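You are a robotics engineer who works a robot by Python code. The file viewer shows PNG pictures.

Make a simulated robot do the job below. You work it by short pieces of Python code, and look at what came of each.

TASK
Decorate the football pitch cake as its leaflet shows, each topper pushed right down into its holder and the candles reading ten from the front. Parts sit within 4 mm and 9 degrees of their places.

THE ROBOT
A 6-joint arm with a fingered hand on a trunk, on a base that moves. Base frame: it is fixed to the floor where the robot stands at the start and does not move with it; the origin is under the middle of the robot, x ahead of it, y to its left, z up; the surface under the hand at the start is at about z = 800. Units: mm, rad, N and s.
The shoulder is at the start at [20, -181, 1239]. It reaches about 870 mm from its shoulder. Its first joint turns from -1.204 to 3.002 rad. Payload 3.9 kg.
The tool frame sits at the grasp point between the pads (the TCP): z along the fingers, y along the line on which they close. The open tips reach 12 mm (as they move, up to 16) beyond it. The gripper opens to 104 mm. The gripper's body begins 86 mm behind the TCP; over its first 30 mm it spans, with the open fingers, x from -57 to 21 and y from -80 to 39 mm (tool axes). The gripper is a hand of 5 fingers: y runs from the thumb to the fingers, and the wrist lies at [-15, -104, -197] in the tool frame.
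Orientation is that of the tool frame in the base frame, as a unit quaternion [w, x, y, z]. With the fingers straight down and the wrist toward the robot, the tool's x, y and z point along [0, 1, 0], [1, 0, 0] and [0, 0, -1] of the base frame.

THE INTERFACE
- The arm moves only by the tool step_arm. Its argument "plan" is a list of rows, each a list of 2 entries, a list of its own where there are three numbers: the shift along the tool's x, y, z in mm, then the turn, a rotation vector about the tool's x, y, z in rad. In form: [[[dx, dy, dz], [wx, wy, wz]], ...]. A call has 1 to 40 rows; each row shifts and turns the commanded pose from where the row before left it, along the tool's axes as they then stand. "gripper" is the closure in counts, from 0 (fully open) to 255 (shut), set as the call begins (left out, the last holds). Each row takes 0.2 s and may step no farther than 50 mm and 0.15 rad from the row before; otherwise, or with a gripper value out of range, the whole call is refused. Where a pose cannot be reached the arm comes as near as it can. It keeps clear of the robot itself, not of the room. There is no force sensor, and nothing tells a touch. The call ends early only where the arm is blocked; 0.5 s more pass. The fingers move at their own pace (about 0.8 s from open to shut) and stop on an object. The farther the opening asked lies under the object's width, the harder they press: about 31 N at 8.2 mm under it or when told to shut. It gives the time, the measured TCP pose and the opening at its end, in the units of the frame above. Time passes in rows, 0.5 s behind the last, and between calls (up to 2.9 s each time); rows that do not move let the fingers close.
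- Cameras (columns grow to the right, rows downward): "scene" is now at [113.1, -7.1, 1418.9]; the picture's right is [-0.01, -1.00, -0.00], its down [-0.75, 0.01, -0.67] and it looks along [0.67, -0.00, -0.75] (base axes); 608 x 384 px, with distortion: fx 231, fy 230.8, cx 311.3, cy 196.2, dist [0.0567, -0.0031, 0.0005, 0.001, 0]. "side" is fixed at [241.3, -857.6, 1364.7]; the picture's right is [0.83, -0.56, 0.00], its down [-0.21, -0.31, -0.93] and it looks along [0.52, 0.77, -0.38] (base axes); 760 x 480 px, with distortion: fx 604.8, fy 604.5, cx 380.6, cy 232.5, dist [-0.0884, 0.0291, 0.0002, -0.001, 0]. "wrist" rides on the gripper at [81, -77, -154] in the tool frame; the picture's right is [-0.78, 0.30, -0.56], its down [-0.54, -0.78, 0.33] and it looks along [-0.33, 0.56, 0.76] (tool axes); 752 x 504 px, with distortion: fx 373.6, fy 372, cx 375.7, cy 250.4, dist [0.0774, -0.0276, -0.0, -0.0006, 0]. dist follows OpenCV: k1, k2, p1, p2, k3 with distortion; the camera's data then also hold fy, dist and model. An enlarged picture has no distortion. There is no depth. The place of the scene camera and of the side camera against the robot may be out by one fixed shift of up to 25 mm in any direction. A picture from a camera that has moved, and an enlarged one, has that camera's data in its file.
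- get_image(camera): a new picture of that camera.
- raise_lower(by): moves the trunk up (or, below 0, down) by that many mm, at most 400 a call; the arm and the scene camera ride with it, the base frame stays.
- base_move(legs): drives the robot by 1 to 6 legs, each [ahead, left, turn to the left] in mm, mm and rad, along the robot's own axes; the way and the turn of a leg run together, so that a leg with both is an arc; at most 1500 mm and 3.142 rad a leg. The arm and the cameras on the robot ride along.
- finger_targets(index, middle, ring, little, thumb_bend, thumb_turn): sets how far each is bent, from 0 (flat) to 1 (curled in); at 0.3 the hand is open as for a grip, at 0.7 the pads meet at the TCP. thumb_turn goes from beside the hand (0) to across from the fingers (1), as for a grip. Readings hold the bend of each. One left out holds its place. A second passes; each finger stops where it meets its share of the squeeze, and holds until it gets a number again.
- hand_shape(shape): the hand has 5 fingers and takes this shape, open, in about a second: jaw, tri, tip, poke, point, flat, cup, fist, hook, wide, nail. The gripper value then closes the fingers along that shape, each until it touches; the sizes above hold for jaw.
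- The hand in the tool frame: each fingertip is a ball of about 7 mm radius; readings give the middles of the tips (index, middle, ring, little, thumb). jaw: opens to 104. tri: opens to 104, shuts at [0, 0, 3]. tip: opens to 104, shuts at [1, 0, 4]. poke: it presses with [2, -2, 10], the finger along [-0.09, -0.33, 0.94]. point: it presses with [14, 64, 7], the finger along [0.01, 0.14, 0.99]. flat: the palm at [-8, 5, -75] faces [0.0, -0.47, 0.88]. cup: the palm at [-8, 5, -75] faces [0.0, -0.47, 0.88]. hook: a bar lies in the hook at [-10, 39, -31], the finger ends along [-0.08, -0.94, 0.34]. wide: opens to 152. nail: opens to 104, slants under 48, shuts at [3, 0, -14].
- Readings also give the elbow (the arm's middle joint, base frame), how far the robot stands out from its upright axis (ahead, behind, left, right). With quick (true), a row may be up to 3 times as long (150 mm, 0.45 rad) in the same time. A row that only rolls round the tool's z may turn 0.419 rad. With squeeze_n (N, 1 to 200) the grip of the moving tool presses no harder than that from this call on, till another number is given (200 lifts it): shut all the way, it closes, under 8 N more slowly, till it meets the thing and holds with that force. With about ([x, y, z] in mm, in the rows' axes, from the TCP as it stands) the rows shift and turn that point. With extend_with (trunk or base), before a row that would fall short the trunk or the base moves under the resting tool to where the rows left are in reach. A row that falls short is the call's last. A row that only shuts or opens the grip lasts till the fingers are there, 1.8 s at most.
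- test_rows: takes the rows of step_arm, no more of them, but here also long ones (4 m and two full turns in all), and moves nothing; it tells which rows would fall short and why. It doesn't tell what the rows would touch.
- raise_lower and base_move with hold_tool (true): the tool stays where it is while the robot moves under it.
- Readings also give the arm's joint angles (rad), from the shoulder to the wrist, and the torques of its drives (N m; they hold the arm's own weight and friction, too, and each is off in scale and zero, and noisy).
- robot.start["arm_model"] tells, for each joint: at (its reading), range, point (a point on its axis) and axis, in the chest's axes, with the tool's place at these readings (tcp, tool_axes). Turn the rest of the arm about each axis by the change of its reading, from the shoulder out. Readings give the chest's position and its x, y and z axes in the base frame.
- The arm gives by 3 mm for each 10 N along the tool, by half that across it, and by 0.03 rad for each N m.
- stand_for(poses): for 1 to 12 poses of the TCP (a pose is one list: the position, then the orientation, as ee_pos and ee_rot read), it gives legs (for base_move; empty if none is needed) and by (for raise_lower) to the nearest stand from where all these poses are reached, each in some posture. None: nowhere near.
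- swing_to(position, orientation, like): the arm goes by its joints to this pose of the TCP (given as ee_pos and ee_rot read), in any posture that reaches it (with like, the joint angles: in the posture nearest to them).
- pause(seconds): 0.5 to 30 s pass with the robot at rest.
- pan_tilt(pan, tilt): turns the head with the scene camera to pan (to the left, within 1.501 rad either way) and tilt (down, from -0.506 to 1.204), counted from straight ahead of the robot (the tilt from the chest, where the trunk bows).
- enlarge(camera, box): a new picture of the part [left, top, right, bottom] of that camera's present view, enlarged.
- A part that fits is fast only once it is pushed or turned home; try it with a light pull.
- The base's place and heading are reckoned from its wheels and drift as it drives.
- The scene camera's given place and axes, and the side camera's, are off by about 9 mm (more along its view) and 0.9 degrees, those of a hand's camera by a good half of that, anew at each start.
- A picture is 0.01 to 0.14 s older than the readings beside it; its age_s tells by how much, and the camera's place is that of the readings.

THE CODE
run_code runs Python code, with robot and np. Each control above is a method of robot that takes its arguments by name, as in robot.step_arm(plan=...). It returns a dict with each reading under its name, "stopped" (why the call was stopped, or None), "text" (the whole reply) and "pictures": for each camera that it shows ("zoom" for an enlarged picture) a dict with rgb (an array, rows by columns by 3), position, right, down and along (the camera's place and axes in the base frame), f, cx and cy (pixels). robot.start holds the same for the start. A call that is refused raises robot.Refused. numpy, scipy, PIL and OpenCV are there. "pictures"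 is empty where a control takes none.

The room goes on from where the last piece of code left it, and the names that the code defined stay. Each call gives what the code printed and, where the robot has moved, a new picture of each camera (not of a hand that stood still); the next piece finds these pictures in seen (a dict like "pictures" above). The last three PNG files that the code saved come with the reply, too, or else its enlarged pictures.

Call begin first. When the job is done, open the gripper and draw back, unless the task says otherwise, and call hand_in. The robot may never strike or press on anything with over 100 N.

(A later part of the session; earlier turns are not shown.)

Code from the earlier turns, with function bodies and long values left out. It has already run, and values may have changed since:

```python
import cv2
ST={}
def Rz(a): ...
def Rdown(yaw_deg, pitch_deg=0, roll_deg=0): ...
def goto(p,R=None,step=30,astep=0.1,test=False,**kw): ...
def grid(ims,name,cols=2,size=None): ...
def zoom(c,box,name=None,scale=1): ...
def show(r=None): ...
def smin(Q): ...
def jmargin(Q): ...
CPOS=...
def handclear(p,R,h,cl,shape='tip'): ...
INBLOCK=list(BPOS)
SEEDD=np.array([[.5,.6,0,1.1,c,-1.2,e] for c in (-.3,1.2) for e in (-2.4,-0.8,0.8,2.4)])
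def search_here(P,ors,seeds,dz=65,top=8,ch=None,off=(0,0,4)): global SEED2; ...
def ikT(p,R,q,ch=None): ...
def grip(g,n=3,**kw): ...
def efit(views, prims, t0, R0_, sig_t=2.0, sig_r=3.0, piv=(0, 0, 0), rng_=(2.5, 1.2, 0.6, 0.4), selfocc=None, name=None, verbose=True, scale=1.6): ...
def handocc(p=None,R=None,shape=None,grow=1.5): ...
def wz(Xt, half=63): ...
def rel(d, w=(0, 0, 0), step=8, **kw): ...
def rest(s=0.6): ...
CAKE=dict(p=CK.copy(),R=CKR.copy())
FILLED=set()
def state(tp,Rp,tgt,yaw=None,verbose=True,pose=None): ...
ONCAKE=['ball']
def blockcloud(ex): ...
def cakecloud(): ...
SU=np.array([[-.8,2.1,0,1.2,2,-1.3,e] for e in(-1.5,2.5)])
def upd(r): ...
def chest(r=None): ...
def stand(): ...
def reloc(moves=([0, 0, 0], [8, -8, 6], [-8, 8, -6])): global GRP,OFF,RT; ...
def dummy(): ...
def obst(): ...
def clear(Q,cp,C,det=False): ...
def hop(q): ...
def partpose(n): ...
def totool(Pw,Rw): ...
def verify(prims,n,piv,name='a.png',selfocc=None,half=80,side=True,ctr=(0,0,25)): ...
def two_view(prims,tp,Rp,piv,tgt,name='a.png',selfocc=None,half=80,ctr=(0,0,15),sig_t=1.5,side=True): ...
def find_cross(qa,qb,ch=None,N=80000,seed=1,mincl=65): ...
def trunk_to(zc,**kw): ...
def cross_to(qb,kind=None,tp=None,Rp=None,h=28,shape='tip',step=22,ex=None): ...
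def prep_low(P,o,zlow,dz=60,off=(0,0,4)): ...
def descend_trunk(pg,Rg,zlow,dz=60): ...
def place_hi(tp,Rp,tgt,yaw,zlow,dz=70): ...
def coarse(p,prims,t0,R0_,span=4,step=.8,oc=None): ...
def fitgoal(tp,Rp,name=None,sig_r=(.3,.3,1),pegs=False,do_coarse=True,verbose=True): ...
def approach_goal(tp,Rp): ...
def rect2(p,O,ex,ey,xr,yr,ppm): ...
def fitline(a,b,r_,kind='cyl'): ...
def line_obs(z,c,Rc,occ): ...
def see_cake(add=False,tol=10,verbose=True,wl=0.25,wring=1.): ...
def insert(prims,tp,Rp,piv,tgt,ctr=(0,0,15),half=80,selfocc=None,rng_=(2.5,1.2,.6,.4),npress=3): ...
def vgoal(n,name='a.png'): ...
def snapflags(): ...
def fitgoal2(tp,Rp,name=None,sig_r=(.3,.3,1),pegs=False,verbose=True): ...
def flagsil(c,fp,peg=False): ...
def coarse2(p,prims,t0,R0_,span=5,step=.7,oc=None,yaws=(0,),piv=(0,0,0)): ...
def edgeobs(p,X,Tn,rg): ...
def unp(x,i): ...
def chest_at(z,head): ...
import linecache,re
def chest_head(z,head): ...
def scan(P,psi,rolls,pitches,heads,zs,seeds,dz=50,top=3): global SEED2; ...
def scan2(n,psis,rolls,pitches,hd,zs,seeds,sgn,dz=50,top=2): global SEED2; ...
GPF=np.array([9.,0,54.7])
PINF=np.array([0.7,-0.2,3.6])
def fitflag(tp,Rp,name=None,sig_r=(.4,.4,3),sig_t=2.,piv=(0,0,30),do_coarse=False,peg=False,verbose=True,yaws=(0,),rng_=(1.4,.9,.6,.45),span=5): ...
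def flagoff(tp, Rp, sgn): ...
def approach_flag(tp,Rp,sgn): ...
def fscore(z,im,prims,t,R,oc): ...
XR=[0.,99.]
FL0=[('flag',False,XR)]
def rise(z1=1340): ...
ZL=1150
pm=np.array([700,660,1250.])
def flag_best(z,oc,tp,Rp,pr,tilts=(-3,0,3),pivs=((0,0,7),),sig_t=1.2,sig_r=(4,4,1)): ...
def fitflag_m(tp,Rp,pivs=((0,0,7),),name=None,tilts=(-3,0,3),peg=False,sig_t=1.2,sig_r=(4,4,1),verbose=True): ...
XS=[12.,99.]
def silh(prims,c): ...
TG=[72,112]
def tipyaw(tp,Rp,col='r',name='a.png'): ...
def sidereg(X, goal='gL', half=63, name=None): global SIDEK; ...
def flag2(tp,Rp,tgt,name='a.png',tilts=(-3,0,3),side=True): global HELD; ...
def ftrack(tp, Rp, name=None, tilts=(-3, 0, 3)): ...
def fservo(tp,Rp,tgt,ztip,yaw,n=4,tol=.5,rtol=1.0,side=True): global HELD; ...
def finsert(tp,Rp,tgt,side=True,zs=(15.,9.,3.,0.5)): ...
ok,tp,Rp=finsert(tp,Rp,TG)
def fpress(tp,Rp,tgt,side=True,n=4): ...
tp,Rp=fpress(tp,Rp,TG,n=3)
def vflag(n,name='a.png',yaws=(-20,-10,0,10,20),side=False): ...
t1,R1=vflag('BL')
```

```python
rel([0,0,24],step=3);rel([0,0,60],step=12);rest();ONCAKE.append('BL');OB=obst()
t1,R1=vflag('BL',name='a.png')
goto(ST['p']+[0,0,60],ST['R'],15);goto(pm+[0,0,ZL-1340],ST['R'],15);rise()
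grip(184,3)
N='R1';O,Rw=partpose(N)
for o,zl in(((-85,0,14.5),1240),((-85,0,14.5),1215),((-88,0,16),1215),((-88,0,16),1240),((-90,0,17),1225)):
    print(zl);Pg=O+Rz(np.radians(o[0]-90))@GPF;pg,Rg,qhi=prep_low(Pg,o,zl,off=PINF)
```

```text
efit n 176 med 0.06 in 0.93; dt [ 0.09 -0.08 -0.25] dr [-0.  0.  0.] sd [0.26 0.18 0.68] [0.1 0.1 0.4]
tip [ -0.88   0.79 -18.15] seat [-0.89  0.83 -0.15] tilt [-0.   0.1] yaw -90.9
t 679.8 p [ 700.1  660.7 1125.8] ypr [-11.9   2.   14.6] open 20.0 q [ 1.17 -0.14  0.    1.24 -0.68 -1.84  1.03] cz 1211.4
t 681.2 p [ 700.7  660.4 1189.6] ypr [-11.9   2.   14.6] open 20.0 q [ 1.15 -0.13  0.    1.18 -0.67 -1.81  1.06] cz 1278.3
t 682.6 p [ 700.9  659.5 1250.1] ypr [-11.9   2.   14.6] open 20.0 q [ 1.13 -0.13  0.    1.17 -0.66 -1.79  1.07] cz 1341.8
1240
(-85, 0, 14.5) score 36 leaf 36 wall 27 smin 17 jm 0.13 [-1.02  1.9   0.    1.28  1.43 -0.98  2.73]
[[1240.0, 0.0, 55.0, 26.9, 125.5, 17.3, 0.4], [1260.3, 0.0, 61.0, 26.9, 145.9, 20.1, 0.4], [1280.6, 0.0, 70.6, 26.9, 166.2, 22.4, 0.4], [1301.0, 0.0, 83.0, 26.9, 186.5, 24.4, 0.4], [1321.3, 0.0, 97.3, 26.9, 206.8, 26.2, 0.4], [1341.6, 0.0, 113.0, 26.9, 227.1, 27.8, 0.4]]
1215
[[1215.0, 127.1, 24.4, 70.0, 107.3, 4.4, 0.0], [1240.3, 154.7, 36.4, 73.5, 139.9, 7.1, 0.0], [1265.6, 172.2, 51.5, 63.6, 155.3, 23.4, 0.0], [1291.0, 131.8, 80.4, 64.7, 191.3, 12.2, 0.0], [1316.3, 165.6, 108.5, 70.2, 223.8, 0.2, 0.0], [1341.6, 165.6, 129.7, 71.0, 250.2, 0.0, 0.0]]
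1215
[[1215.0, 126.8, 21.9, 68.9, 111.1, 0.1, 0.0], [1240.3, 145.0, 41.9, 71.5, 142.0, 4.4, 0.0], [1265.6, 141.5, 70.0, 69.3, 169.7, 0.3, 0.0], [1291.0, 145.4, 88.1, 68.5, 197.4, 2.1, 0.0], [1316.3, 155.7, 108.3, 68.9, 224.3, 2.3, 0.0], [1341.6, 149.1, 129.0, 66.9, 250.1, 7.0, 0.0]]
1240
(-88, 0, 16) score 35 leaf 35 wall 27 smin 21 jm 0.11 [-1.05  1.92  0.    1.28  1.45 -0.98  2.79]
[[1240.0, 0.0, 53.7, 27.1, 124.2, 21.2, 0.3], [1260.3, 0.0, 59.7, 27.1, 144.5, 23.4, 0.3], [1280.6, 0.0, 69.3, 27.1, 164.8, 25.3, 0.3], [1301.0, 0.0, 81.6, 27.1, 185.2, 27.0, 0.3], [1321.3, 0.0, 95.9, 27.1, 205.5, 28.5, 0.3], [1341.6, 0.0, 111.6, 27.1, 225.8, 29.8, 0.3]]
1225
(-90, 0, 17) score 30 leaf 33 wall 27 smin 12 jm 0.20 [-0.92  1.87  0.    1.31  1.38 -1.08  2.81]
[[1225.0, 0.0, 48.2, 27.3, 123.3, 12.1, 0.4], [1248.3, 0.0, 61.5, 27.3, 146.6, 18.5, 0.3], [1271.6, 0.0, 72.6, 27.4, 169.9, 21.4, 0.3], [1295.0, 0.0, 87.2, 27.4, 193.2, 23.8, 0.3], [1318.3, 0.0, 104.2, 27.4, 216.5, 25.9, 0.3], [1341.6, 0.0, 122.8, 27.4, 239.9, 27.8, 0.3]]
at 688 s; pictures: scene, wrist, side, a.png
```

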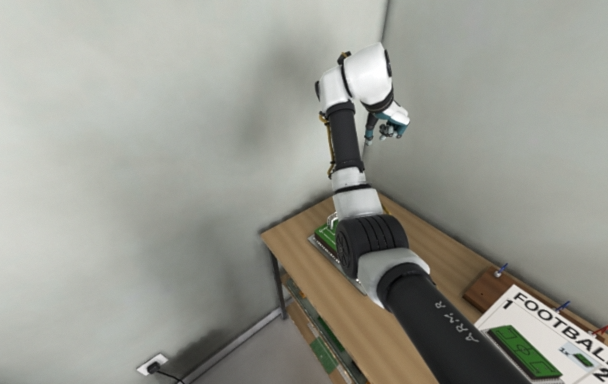

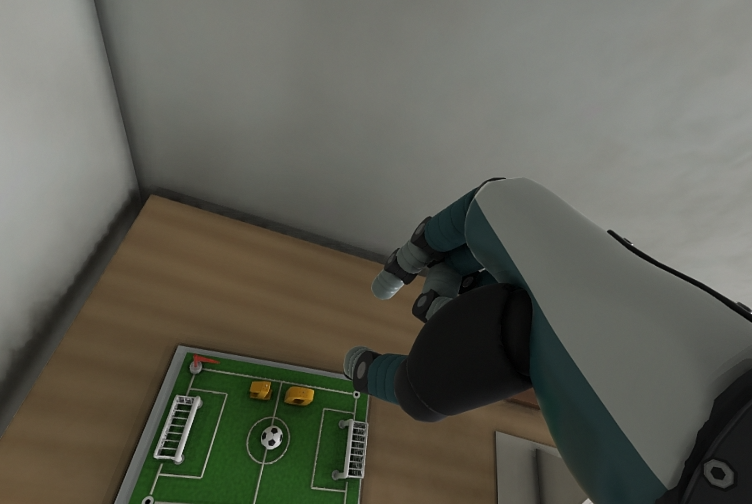

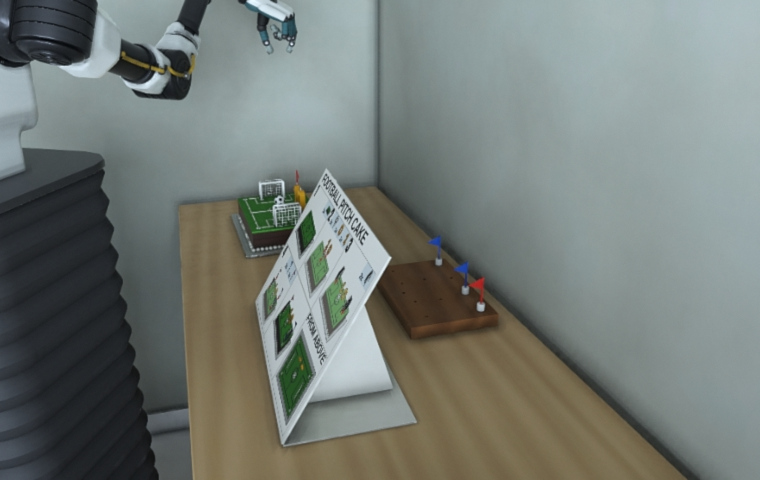

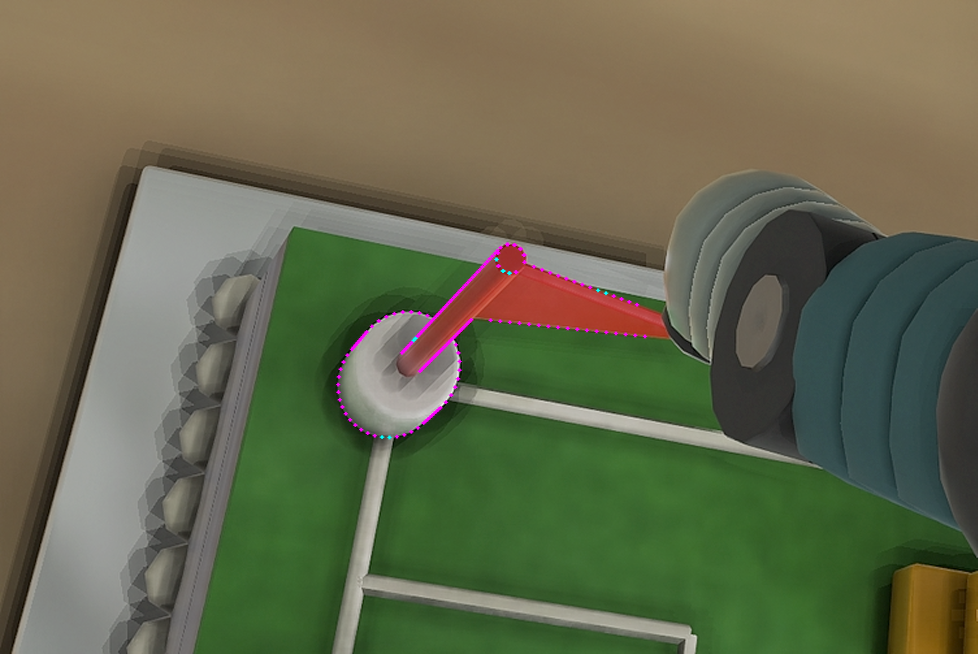

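```python
for hd in(51,53,55,56.9): scan2('R1',(-88,-80),(12,13,14,15,16,17),(0,),hd,(1190,1205,1220,1235,1250),SU,-1,dz=60,top=1)
hits=[]
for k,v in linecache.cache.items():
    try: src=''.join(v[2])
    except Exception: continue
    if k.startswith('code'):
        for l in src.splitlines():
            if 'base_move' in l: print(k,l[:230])
print(ST['r']['text'][:1500])
```

```text
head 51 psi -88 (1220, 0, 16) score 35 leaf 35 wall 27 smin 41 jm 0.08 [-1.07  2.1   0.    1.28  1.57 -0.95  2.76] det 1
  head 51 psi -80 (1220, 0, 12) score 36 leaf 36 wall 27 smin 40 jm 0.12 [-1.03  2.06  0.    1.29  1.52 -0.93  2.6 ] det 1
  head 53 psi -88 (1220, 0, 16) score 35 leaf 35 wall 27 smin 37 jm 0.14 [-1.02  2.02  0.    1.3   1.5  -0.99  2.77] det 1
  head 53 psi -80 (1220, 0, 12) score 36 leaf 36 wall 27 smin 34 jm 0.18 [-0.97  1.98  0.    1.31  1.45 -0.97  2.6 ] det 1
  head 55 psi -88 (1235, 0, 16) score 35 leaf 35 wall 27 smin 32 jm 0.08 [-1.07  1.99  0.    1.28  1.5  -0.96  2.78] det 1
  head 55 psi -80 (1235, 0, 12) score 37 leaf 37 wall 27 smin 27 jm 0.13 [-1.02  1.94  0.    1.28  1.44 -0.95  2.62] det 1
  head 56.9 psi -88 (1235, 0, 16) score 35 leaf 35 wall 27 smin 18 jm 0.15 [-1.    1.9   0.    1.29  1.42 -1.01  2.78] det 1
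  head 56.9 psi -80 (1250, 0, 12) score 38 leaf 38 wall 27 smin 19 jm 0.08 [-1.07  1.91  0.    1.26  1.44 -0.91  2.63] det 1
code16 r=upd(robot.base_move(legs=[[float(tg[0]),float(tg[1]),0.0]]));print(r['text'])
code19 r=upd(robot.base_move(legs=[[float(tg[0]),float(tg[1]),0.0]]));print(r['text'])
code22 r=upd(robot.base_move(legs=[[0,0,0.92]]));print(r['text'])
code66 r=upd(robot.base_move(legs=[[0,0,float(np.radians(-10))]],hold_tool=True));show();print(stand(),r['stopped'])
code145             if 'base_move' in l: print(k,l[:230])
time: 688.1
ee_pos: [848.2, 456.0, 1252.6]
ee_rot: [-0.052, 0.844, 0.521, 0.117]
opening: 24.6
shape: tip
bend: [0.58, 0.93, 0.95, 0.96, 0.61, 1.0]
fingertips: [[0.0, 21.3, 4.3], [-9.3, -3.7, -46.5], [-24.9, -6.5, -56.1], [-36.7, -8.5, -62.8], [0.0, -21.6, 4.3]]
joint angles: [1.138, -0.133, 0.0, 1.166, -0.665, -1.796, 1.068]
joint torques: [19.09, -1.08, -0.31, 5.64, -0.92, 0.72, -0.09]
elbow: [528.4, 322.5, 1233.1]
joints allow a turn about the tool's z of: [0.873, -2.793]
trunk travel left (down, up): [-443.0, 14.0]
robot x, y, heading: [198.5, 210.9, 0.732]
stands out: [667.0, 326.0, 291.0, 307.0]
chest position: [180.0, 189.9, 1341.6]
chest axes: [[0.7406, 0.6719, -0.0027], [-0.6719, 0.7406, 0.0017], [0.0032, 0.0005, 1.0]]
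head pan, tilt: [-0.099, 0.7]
at 688 s; pictures: none, as the robot has not moved
```

```python
goto(np.array([650,660,1130.]),Rdown(0,0,0),15);rest();pose=see_cake(tol=20)
r=upd(robot.base_move(legs=[[0,0,float(np.radians(-4))]],hold_tool=True));show();print(stand(),r['stopped'])
reloc();pose=see_cake()
o=(-85,0,14.5);ZL=1215
Pg=O+Rz(np.radians(o[0]-90))@GPF;pg,Rg,qhi=prep_low(Pg,o,ZL,off=PINF)
print('hand clear',[round(handclear(pg+[0,0,s],Rg,22,blockcloud(N)),1) for s in(0,20,40)])
dummy()
```

```text
holders ['ctr', 'FL', 'FR', 'BR'] lines 455 rms 0.10 tool [-28.95   6.98 273.36] cake at [678.7 651.7 857.8] drot [-0.05  0.05  0.02]
t 692.3 p [ 649.2  658.7 1131. ] ypr [-0.3 -0.2 -0.4] open 24.6 q [ 0.96 -0.3   0.    1.08 -0.76 -1.7   0.91] cz 1340.9
(138, 254, np.float64(53.2), 1341) None
holders ['FL', 'FR', 'BR'] lines 459 rms 0.10 tool [-28.6    6.55 273.41] cake at [678.2 652.3 857.8] drot [-0.04 -0.01 -0.11]
holders ['FL', 'FR', 'BR'] lines 593 rms 0.10 tool [-20.78  -1.52 279.76] cake at [678.8 652.7 857.6] drot [-0.1   0.15 -0.06]
holders ['FL', 'FR', 'BR'] lines 459 rms 0.10 tool [-28.35   6.09 273.3 ] cake at [677.8 653.  856. ] drot [-0.07  0.04 -0.12]
reloc yaw 0.04 shift [-0.5 -0.4 -0.4]
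stand (138, 255, np.float64(53.2), 1341)
holders ['FL', 'FR', 'BR'] lines 459 rms 0.10 tool [-28.37   6.12 273.28] cake at [678.3 653.4 856. ] drot [-0.08  0.03 -0.09]
(-85, 0, 14.5) score 34 leaf 34 wall 27 smin 35 jm 0.19 [-0.96  1.98  0.    1.32  1.45 -1.01  2.7 ]
[[1215.0, 0.0, 54.0, 26.9, 125.5, 34.8, 0.4], [1240.2, 0.0, 62.5, 26.9, 150.7, 37.1, 0.4], [1265.4, 0.0, 76.1, 26.9, 175.9, 38.0, 0.4], [1290.5, 0.0, 93.1, 26.9, 201.0, 38.7, 0.4], [1315.7, 0.0, 112.3, 26.9, 226.2, 39.3, 0.4], [1340.9, 0.0, 133.0, 26.9, 251.4, 39.8, 0.3]]
hand clear [np.float64(31.6), np.float64(40.1), np.float64(47.6)]
at 696 s; pictures: scene, wrist, side, z.png
```

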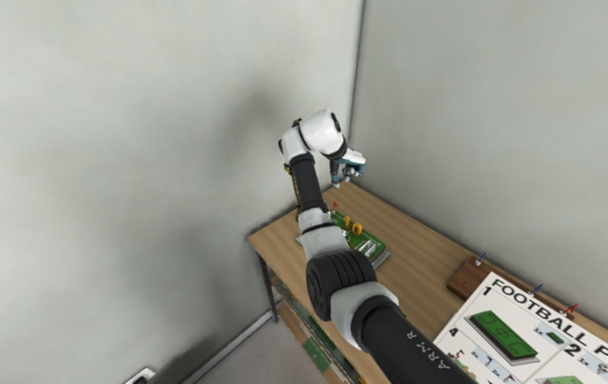

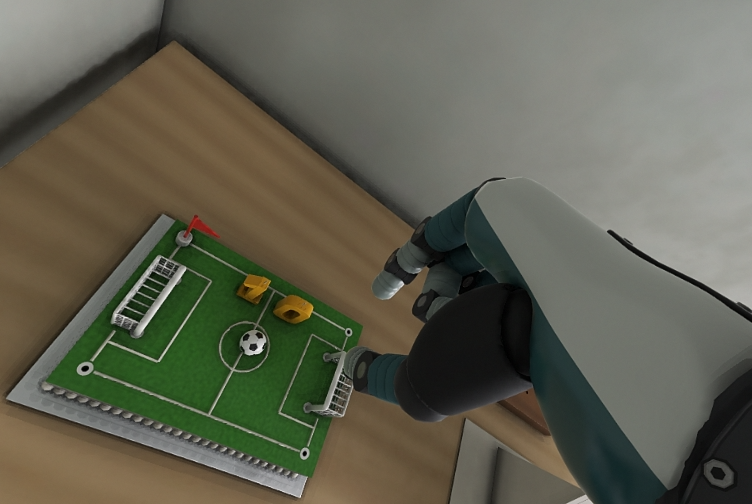

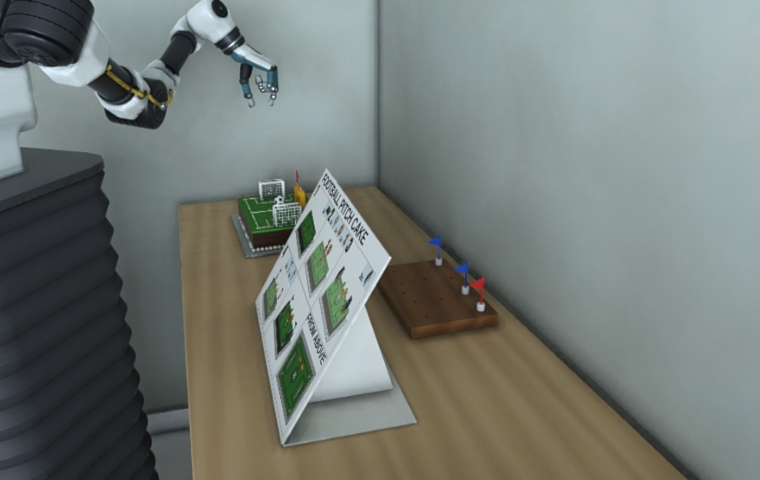

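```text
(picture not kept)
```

```python
goto(np.array([700,580,1150.]),Rdown(0,0,0),15)
ok=cross_to(qhi,h=22);print(ok);show()
if ok:
    ok=descend_trunk(pg,Rg,ZL);print(ok);rest()
    XR[:]=[0,99];tp,Rp=totool(*partpose(N));tp,Rp=fitflag(tp,Rp,name='a.png',do_coarse=True)
    z=zoom('side',[300,100,520,330]);grid([z['rgb']],'b.png',1)
```

```text
54559 16183 795
path n 21 min leaf/wall/hand/smin/jm/down [73.56 87.35 70.   31.49  0.21  0.95] ends [238.7 242.8  70.  110.7   0.2   1. ] [88.7 87.3 70.  31.5  0.3  0.9]
path n 16 min leaf/wall/hand/smin/jm/down [132.99  23.22  70.    25.53   0.34   0.96] ends [176.6  62.6  70.   23.8   0.6   1. ] [133.   23.2  70.   39.8   0.3   1. ]
t 706.4 p [ 938.1  165.9 1189.3] ypr [-26.   17.4   2.7] open 24.6 q [-0.17  1.61  0.    1.7   0.62 -1.38  1.71] cz 1340.4
path n 16 min leaf/wall/hand/smin/jm/down [133.04  21.42  70.    25.88   0.34   0.96] ends [176.3  60.4  70.   24.2   0.6   1. ] [133.   21.4  70.   39.8   0.3   1. ]
True
t 710.8 p [ 935.9   61.8 1060.1] ypr [-84.7  -0.5  14. ] open 24.6 q [-0.81  1.96  0.    1.34  1.42 -1.17  2.61] cz 1340.5
t 712.7 p [ 929.    68.8 1026.4] ypr [-85.2   0.1  14.4] open 24.6 q [-0.74  1.92  0.    1.39  1.37 -1.23  2.64] cz 1300.6
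t 713.9 p [928.8  69.9 982.7] ypr [-85.1   0.2  14.7] open 24.6 q [-0.69  1.89  0.    1.41  1.32 -1.26  2.64] cz 1255.1
t 715.1 p [928.   69.2 943. ] ypr [-85.1   0.2  14.7] open 24.6 q [-0.6   1.84  0.    1.43  1.26 -1.31  2.64] cz 1215.0
True
efit n 159 med 0.03 in 0.99; dt [-0.16 -0.04 -0.13] dr [-0.1 -0.   0.6] sd [0.47 0.38 1.18] [0.1 0.1 0.8]
   pole at z55 in tool [-5.39 -0.69 62.9 ] gp [-14.03  -1.81  60.64] at [939.3  70.8 825.5] tilt [ 0.  -0.1] yaw 177.7 open 24.6
at 716 s; pictures: scene, wrist, side, a.png, b.png
```

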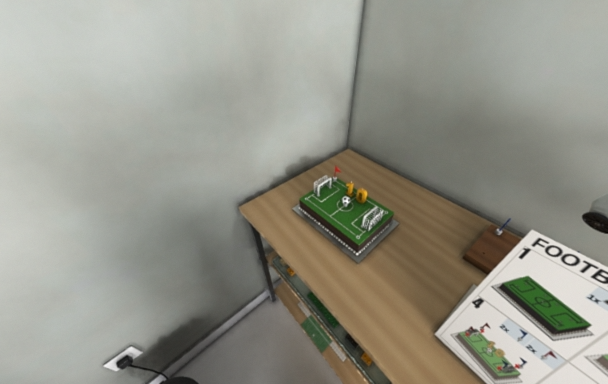

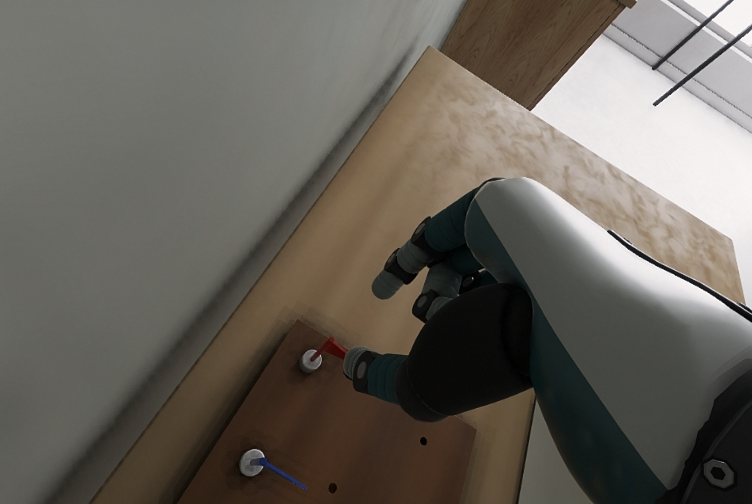

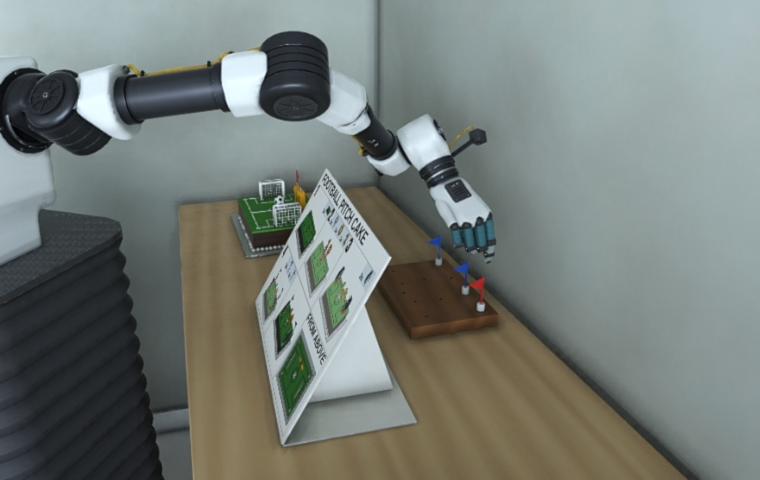

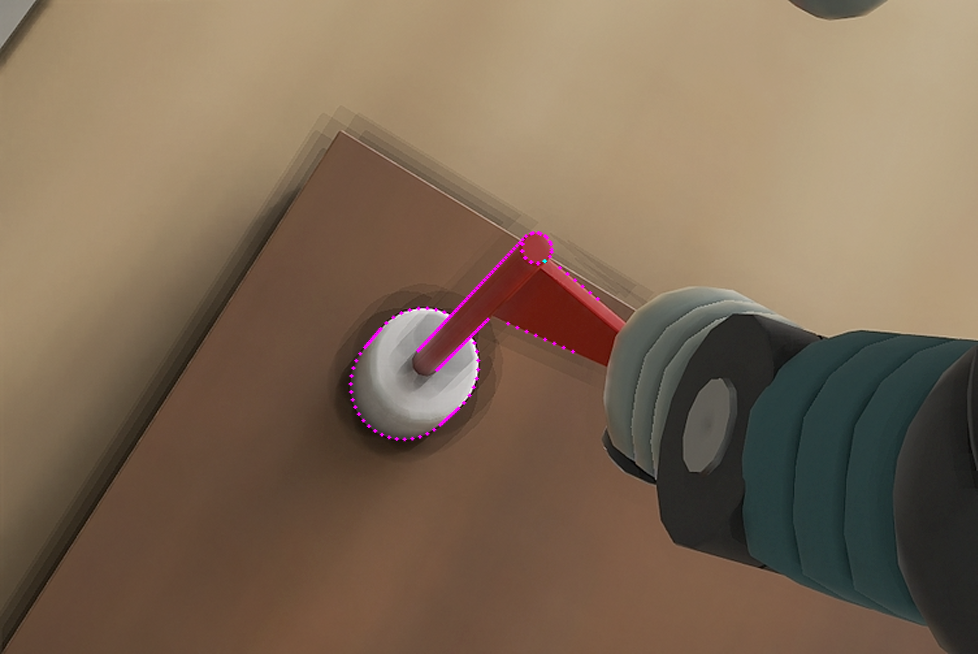

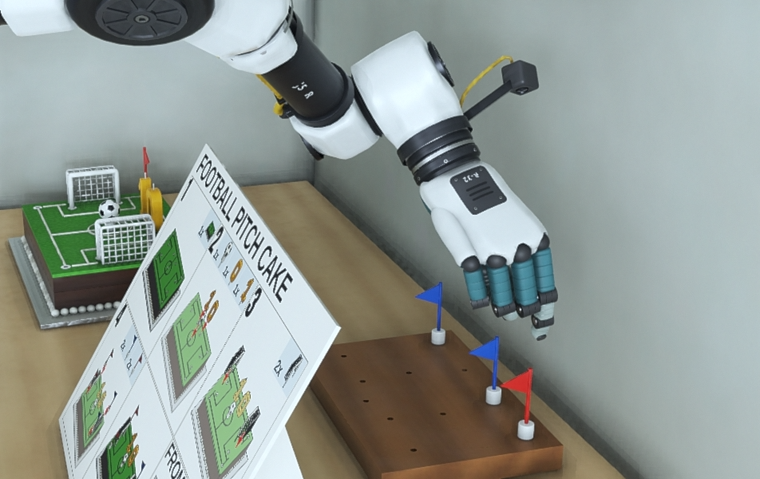

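```python
PINF=np.array([0.7,-2.6,3.6])
tp,Rp=approach_flag(tp,Rp,-1);show()
print([float(a[0]) for a in clear(ST['q'][None],*chest(),True)])
z=zoom('side',[300,100,520,330]);grid([z['rgb']],'b.png',1)
```

```text
pole at z55 in tool [ 2.55 -2.16 32.02] gp [-6.08 -3.35 29.75] at [939.4  71.2 825.4] tilt [0.1 0. ] yaw 177.3 open 24.6
efit n 189 med 0.04 in 1.00; dt [ 0.63 -0.05  0.4 ] dr [-0.1  0.   0. ] sd [0.29 0.27 0.65] [0.1 0.1 0.3]
   pole at z55 in tool [10.02 -2.59  6.29] gp [ 1.39 -3.78  4.02] at [940.   69.7 825.2] tilt [ 0.  -0.1] yaw 177.3 open 24.6
off [0.61 0.01 0.41]
t 720.2 p [929.   66.1 883.5] ypr [-85.1   0.2  14.7] open 24.6 q [-0.91  1.96  0.    1.36  1.4  -1.06  2.74] cz 1217.3
[32.1228401997183, 32.744618933938455, 72.29499222879508]
at 720 s; pictures: scene, wrist, side, a.png, b.png
```

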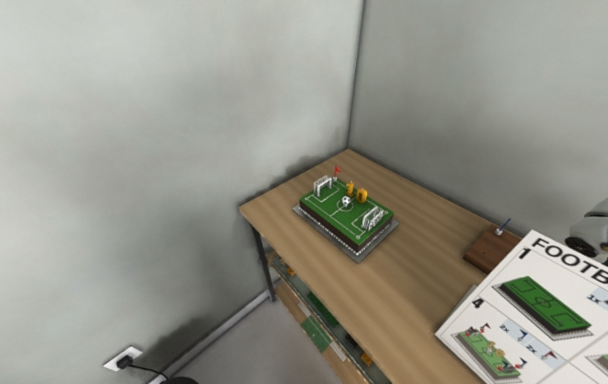

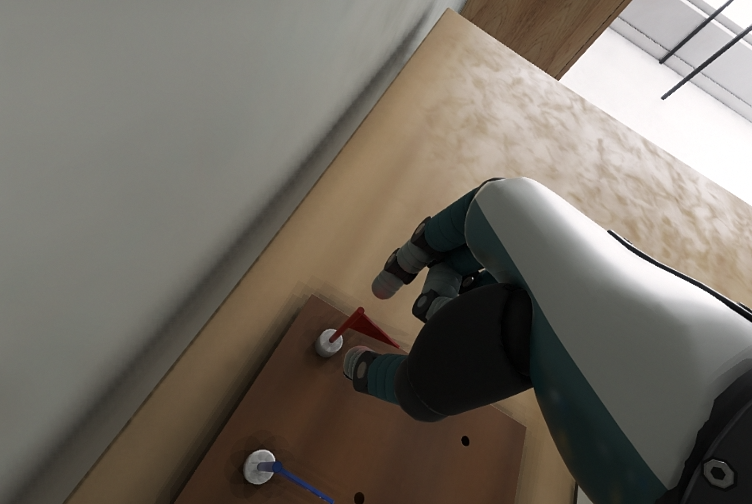

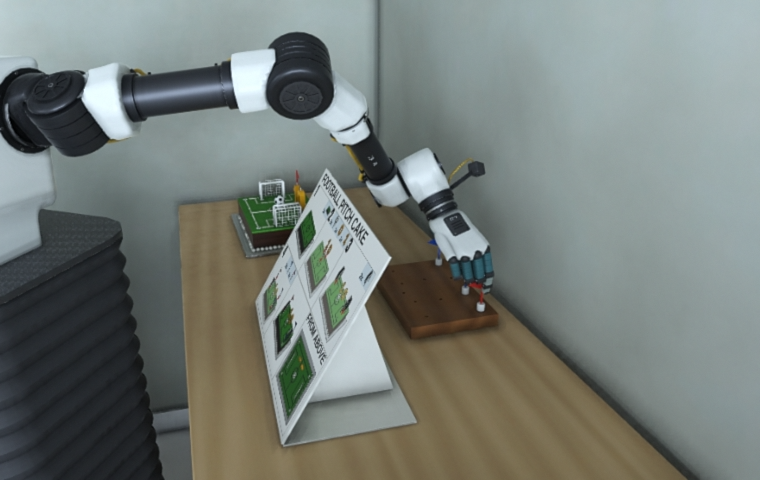

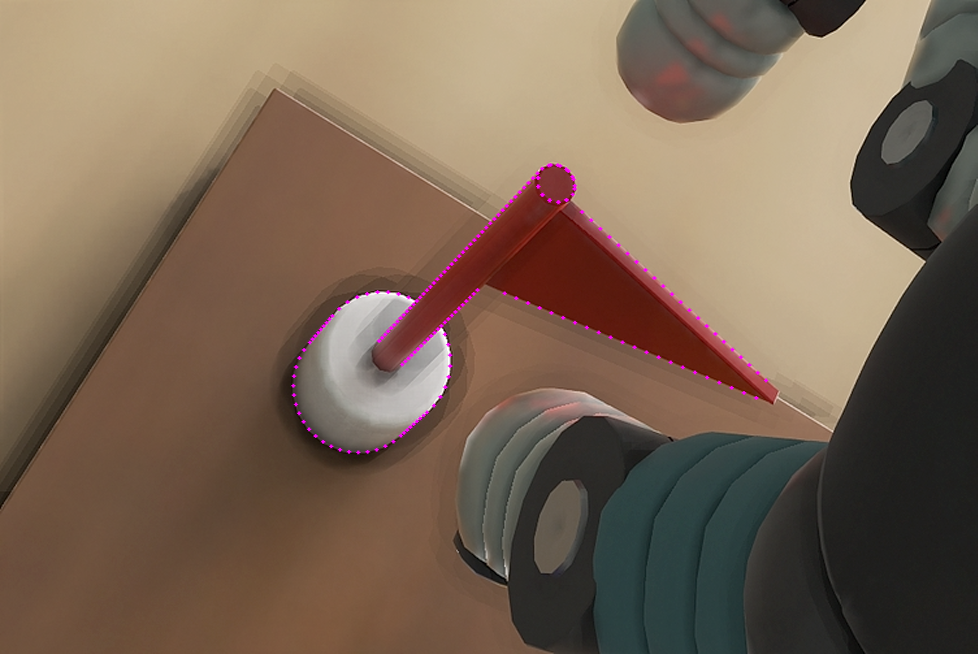

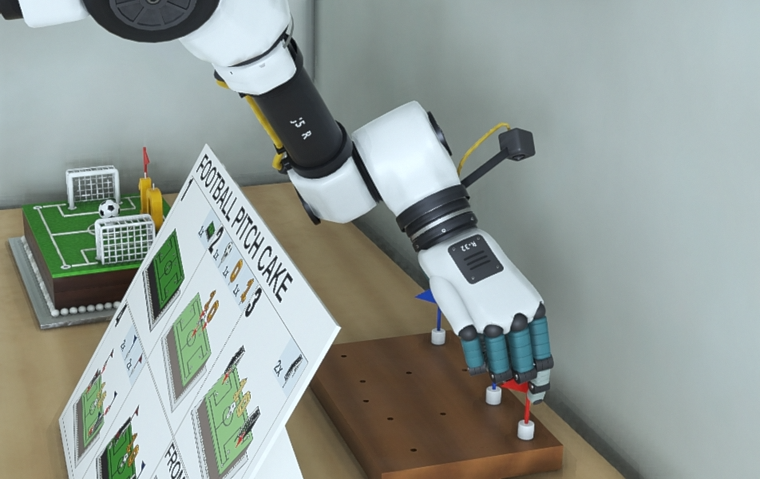

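```python
grip(255,10,squeeze_n=6);rest();show();print(np.array(ST['r']['fingertips'])[[0,4]].tolist())
XR[:]=[0,0];Rp=Rp@Rz(np.radians(7.6+12))
tp,Rp=fitflag_m(tp,Rp,sig_r=(4,4,.2),sig_t=.6)
Rw=ST['R']@Rp;tl=Rw[:2,2]
if np.degrees(np.linalg.norm(tl))>1.5: rel(np.r_[-tl*45,0],step=1.);rest();tp,Rp=fitflag_m(tp,Rp,sig_r=(4,4,.2),sig_t=.6)
rel([0,0,8],step=2);rest()
tp,Rp=fitflag_m(tp,Rp,sig_r=(4,4,.2),sig_t=.6,name='a.png')
z=zoom('side',[445,250,515,330]);grid([z['rgb']],'b.png',1)
```

```text
t 723.6 p [928.9  66.1 883.4] ypr [-85.1   0.2  14.6] open 0.1 q [-0.91  1.96  0.    1.36  1.4  -1.06  2.74] cz 1217.3
[[2.6, 5.7, 4.5], [0.1, -4.6, 2.6]]
scores [2.33, 2.3, 2.3, 2.21, 2.2, 2.16]
efit n 145 med 0.02 in 0.94; dt [ 0.05 -0.07 -0.07] dr [ 0.1 -0.1  0. ] sd [0.21 0.21 0.48] [0.1 0.1 0.2]
   pole at z55 in tool [ 9.23 -0.26  5.84] gp [0.67 1.6  3.76] at [939.3  69.8 825.4] tilt [-0.  -2.8] yaw -163.2 open 0.1
scores [2.36, 2.36, 2.35, 2.21, 2.2, 2.17]
efit n 145 med 0.02 in 0.96; dt [ 0.01 -0.01 -0.04] dr [ 0. -0.  0.] sd [0.21 0.21 0.48] [0.1 0.1 0.2]
   pole at z55 in tool [ 9.72 -0.45  5.42] gp [1.18 1.42 3.28] at [940.5  69.6 826.2] tilt [-0.3 -0.7] yaw -163.2 open 0.1
scores [2.4, 2.4, 2.4, 2.4, 2.2, 2.17]
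efit n 145 med 0.02 in 0.96; dt [ 0.03 -0.03 -0.06] dr [0. 0. 0.] sd [0.21 0.21 0.48] [0.1 0.1 0.2]
   pole at z55 in tool [ 9.7  -0.46  5.42] gp [1.16 1.41 3.3 ] at [939.9  71.  831.5] tilt [-0.1 -1.4] yaw -163.4 open 0.1
at 727 s; pictures: scene, wrist, side, a.png, b.png
```

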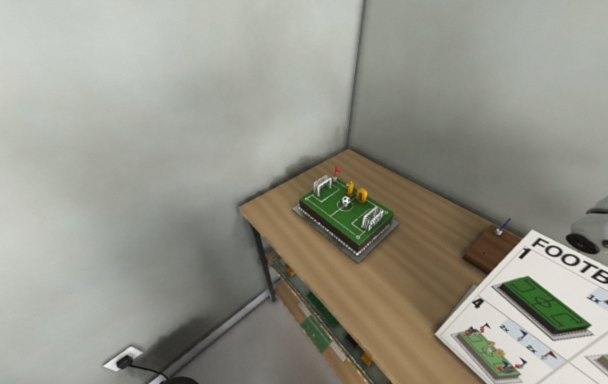

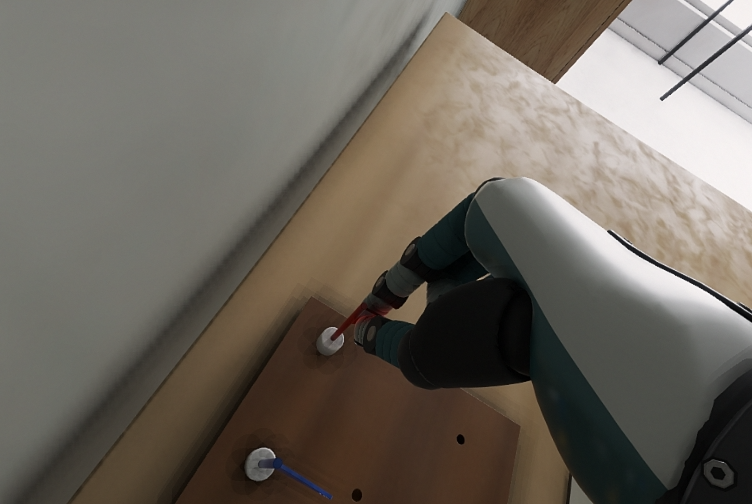

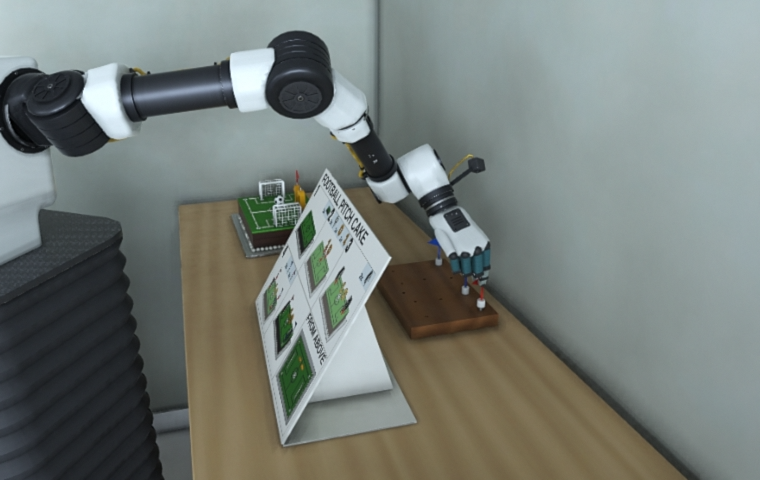

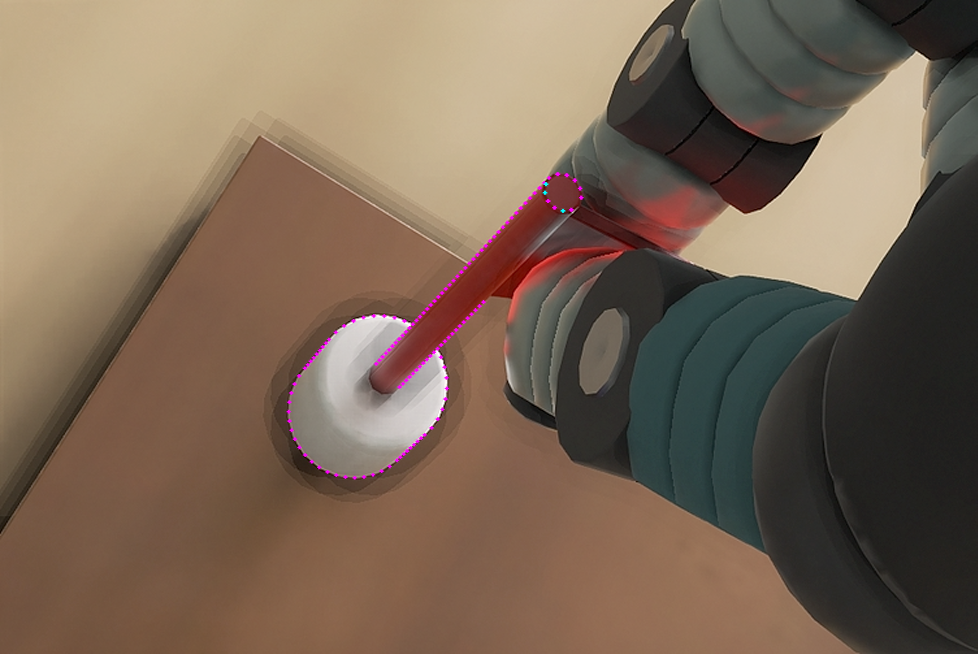

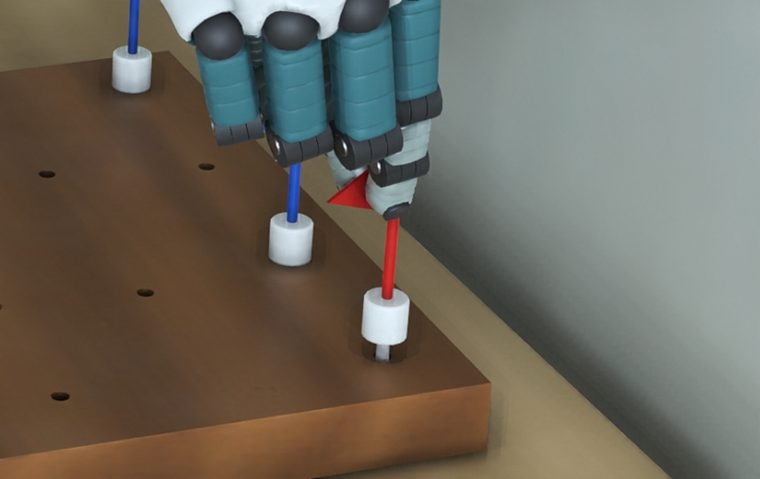

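```python
rel([0,0,22],step=3);rel([0,0,30],step=10);rest()
tp,Rp=fitflag_m(tp,Rp,sig_r=(4,4,.2),sig_t=.6);INBLOCK.remove(N);HELD=('flag',tp,Rp)
rise()
pm2=np.array([690,600,1130.]);b=search_here(pm2,[(-5,0,14)],SEEDD,dz=0,top=1,off=(0,0,0));qm=b[0][1]
ok=cross_to(qm,'flag',tp,Rp,h=8,step=18);print(ok);rest();show()
tp,Rp=fitflag_m(tp,Rp,sig_r=(4,4,.2),sig_t=.6,name='a.png');HELD=('flag',tp,Rp)
```

```text
scores [2.36, 2.22, 2.22, 2.15, 2.09, 2.03]
efit n 143 med 0.04 in 0.96; dt [ 0.07 -0.1  -0.13] dr [-0.  0. -0.] sd [0.21 0.21 0.48] [0.1 0.1 0.2]
   pole at z55 in tool [ 9.9  -0.24  5.87] gp [1.31 1.61 3.92] at [940.7  73.8 887.2] tilt [-0.6 -3.7] yaw -163.5 open 0.1
t 731.6 p [929.5  68.5 982.2] ypr [-85.4   0.2  14.4] open 0.1 q [-0.69  1.89  0.    1.4   1.33 -1.26  2.64] cz 1256.4
t 732.8 p [ 929.1   68.  1025.1] ypr [-85.5   0.2  14.6] open 0.1 q [-0.74  1.92  0.    1.39  1.36 -1.24  2.64] cz 1298.8
t 734.0 p [ 929.6   67.1 1066.2] ypr [-85.3   0.2  14.6] open 0.1 q [-0.76  1.94  0.    1.38  1.38 -1.22  2.64] cz 1339.4
(-5, 0, 14) score 124 leaf 235 wall 259 smin 114 jm 0.25 [ 0.78 -0.15  0.    1.47 -0.58 -1.69  0.94]
54685 16266 890
path n 14 min leaf/wall/hand/smin/jm/down [131.32  32.57  70.    24.49   0.42   0.96] ends [131.3  27.9  75.   40.4   0.4   1. ] [160.6  79.5  70.   24.5   0.6   1. ]
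path n 21 min leaf/wall/hand/smin/jm/down [71.27 99.19 70.   35.74  0.25  0.92] ends [84.4 97.7 70.  29.7  0.3  0.9] [229.7 261.8  70.  114.3   0.2   1. ]
t 739.9 p [ 906.3  238.7 1191.8] ypr [-34.8  12.1  20.8] open 0.1 q [ 0.3   1.07  0.    1.78  0.23 -1.66  1.59] cz 1338.3
path n 21 min leaf/wall/hand/smin/jm/down [ 72.12 100.19  70.    35.86   0.25   0.92] ends [85.1 98.7 70.  29.8  0.3  0.9] [230.4 261.7  70.  114.3   0.2   1. ]
True
t 748.7 p [ 693.7  598.9 1127.7] ypr [-5.1 -0.3 14.2] open 0.1 q [ 0.78 -0.14  0.    1.48 -0.56 -1.7   0.94] cz 1339.3
scores [2.28, 2.28, 2.16, 2.15, 2.12, 2.07]
efit n 142 med 0.05 in 0.93; dt [ 0.05 -0.05 -0.13] dr [ 0. -0. -0.] sd [0.21 0.21 0.48] [0.2 0.1 0.2]
   pole at z55 in tool [ 9.97 -0.69  5.37] gp [1.4  1.17 3.36] at [ 690.8  610.5 1070.3] tilt [ 3.4 -0.6] yaw -83.2 open 0.1
at 749 s; pictures: scene, wrist, side, a.png
```

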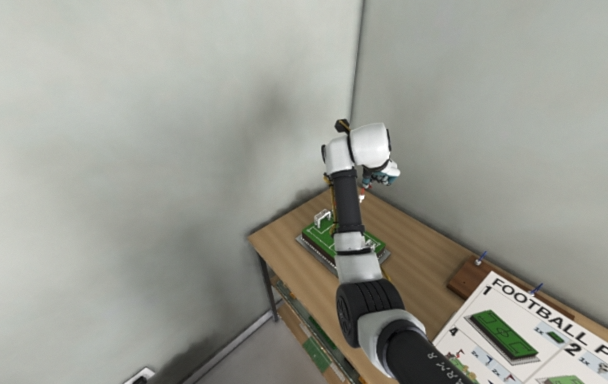

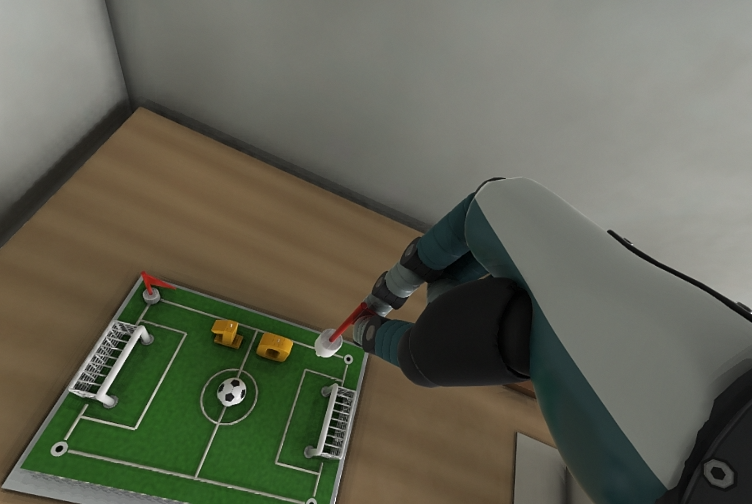

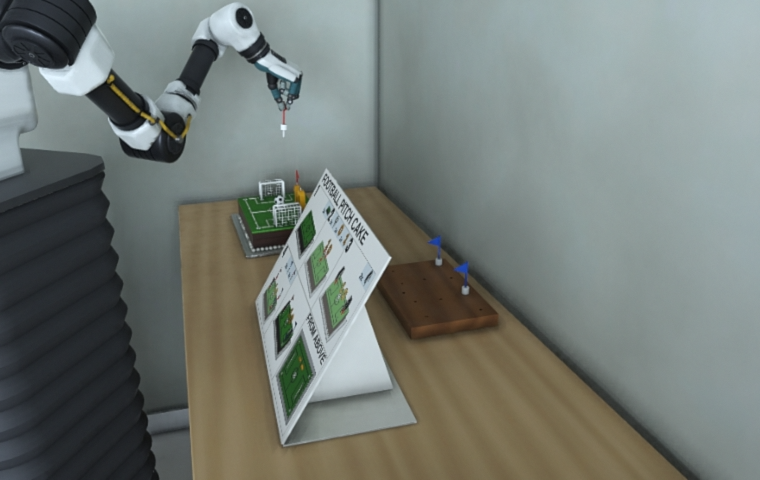

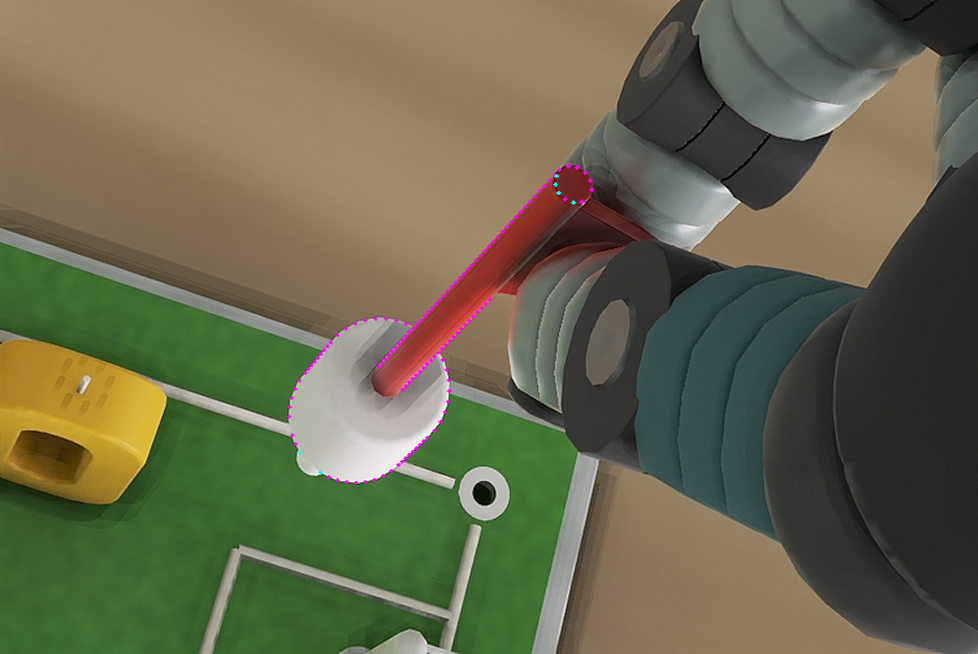

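```python
q=ST['q'].copy();rows=[]
for hd in np.linspace(53.2,67,5):
    c_=chest_head(1340,hd);q,e=ikT(ST['p'],ST['R'],q,c_);rows.append([hd,e,*[float(a[0]) for a in clear(q[None],*c_,True)],smin(q[None])[0],jmargin(q[None])[0]])
print(np.array(rows).round(2))
if min(r_[-1] for r_ in rows)>.08:
    r=upd(robot.base_move(legs=[[0,0,float(np.radians(14))]],hold_tool=True));show();print(stand(),r['stopped'])
    rest();tp,Rp=fitflag_m(tp,Rp,sig_r=(4,4,.2),sig_t=.6);HELD=('flag',tp,Rp)
    reloc();pose=see_cake()
    TG=[-72,112]
    for zl in(1240,1290,1340): print(zl);pp,Rq,qhi=place_hi(tp,Rp,TG,-90,zl)
    print(handclear(pp,Rq,18,cakecloud()))
dummy()
```

```text
[[ 53.2    0.04 230.98 260.66 250.32 113.67   0.27]
 [ 56.65   0.01 217.82 260.66 243.59 110.88   0.27]
 [ 60.1    0.01 203.39 260.66 236.72 106.52   0.22]
 [ 63.55   0.01 187.48 260.66 229.1  100.33   0.18]
 [ 67.     0.01 169.81 260.66 222.85  92.16   0.13]]
t 751.3 p [ 695.4  595.7 1127.8] ypr [-5.3 -0.1 14.1] open 0.1 q [ 0.64  0.2   0.    1.72 -0.36 -1.88  1.06] cz 1339.2
(137, 252, np.float64(67.4), 1339) None
scores [2.28, 2.28, 2.15, 2.15, 2.15, 2.14]
efit n 143 med 0.04 in 0.93; dt [ 0.04 -0.04 -0.09] dr [ 0. -0.  0.] sd [0.21 0.21 0.48] [0.2 0.1 0.2]
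   pole at z55 in tool [10.06 -0.78  5.16] gp [1.49 1.08 3.14] at [ 692.8  607.  1070.7] tilt [ 3.2 -0.4] yaw -83.4 open 0.1
holders ['FL', 'BR'] lines 520 rms 0.09 tool [ 16.46 -57.7  270.94] cake at [678.9 653.3 857. ] drot [ 0.01 -0.   -0.  ]
holders ['FL', 'BR'] lines 617 rms 0.10 tool [ 24.18 -66.1  276.83] cake at [679.4 652.3 856.7] drot [0.   0.08 0.03]
holders ['FL', 'BR'] lines 520 rms 0.09 tool [ 16.59 -57.65 270.81] cake at [679.2 653.8 857.4] drot [-0.01  0.02  0.06]
reloc yaw -0.01 shift [ 0.1 -0.2  0.2]
stand (137, 252, np.float64(67.4), 1339)
holders ['FL', 'BR'] lines 520 rms 0.09 tool [ 16.61 -57.62 270.82] cake at [679.  653.9 857.4] drot [-0.01  0.02  0.05]
1240
-90 [-12.   3.  14.] score 101 leaf 123 wall 92 smin 89 jm 0.20[ 0.78 -0.19  0.    1.04 -0.81 -1.49  1.5 ]
[[1240.0, 0.0, 277.4, 92.5, 159.2, 95.3, 0.2], [1273.1, 0.0, 291.2, 92.5, 195.0, 93.9, 0.2], [1306.1, 0.0, 305.4, 92.5, 230.9, 92.5, 0.2], [1339.2, 0.0, 319.8, 92.5, 266.9, 90.9, 0.2]]
1290
-90 [-12.   3.  14.] score 106 leaf 123 wall 92 smin 79 jm 0.21[ 0.74 -0.18  0.    0.9  -0.82 -1.37  1.61]
[[1290.0, 0.0, 284.9, 92.5, 181.0, 89.3, 0.2], [1306.4, 0.0, 292.2, 92.5, 195.6, 88.5, 0.2], [1322.8, 0.0, 299.6, 92.5, 210.4, 87.7, 0.2], [1339.2, 0.0, 307.1, 92.5, 225.4, 86.9, 0.2]]
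1340
-90 [-12.   3.  14.] score 112 leaf 123 wall 92 smin 63 jm 0.22[ 0.75 -0.16  0.    0.7  -0.84 -1.24  1.75]
[[1340.0, 0.0, 297.0, 92.5, 181.0, 79.9, 0.2], [1339.7, 0.0, 296.9, 92.5, 180.8, 79.9, 0.2], [1339.5, 0.0, 296.8, 92.5, 180.5, 80.0, 0.2], [1339.2, 0.0, 296.6, 92.5, 180.3, 80.0, 0.2]]
16.65184343607778
at 755 s; pictures: scene, wrist, side, z.png
```

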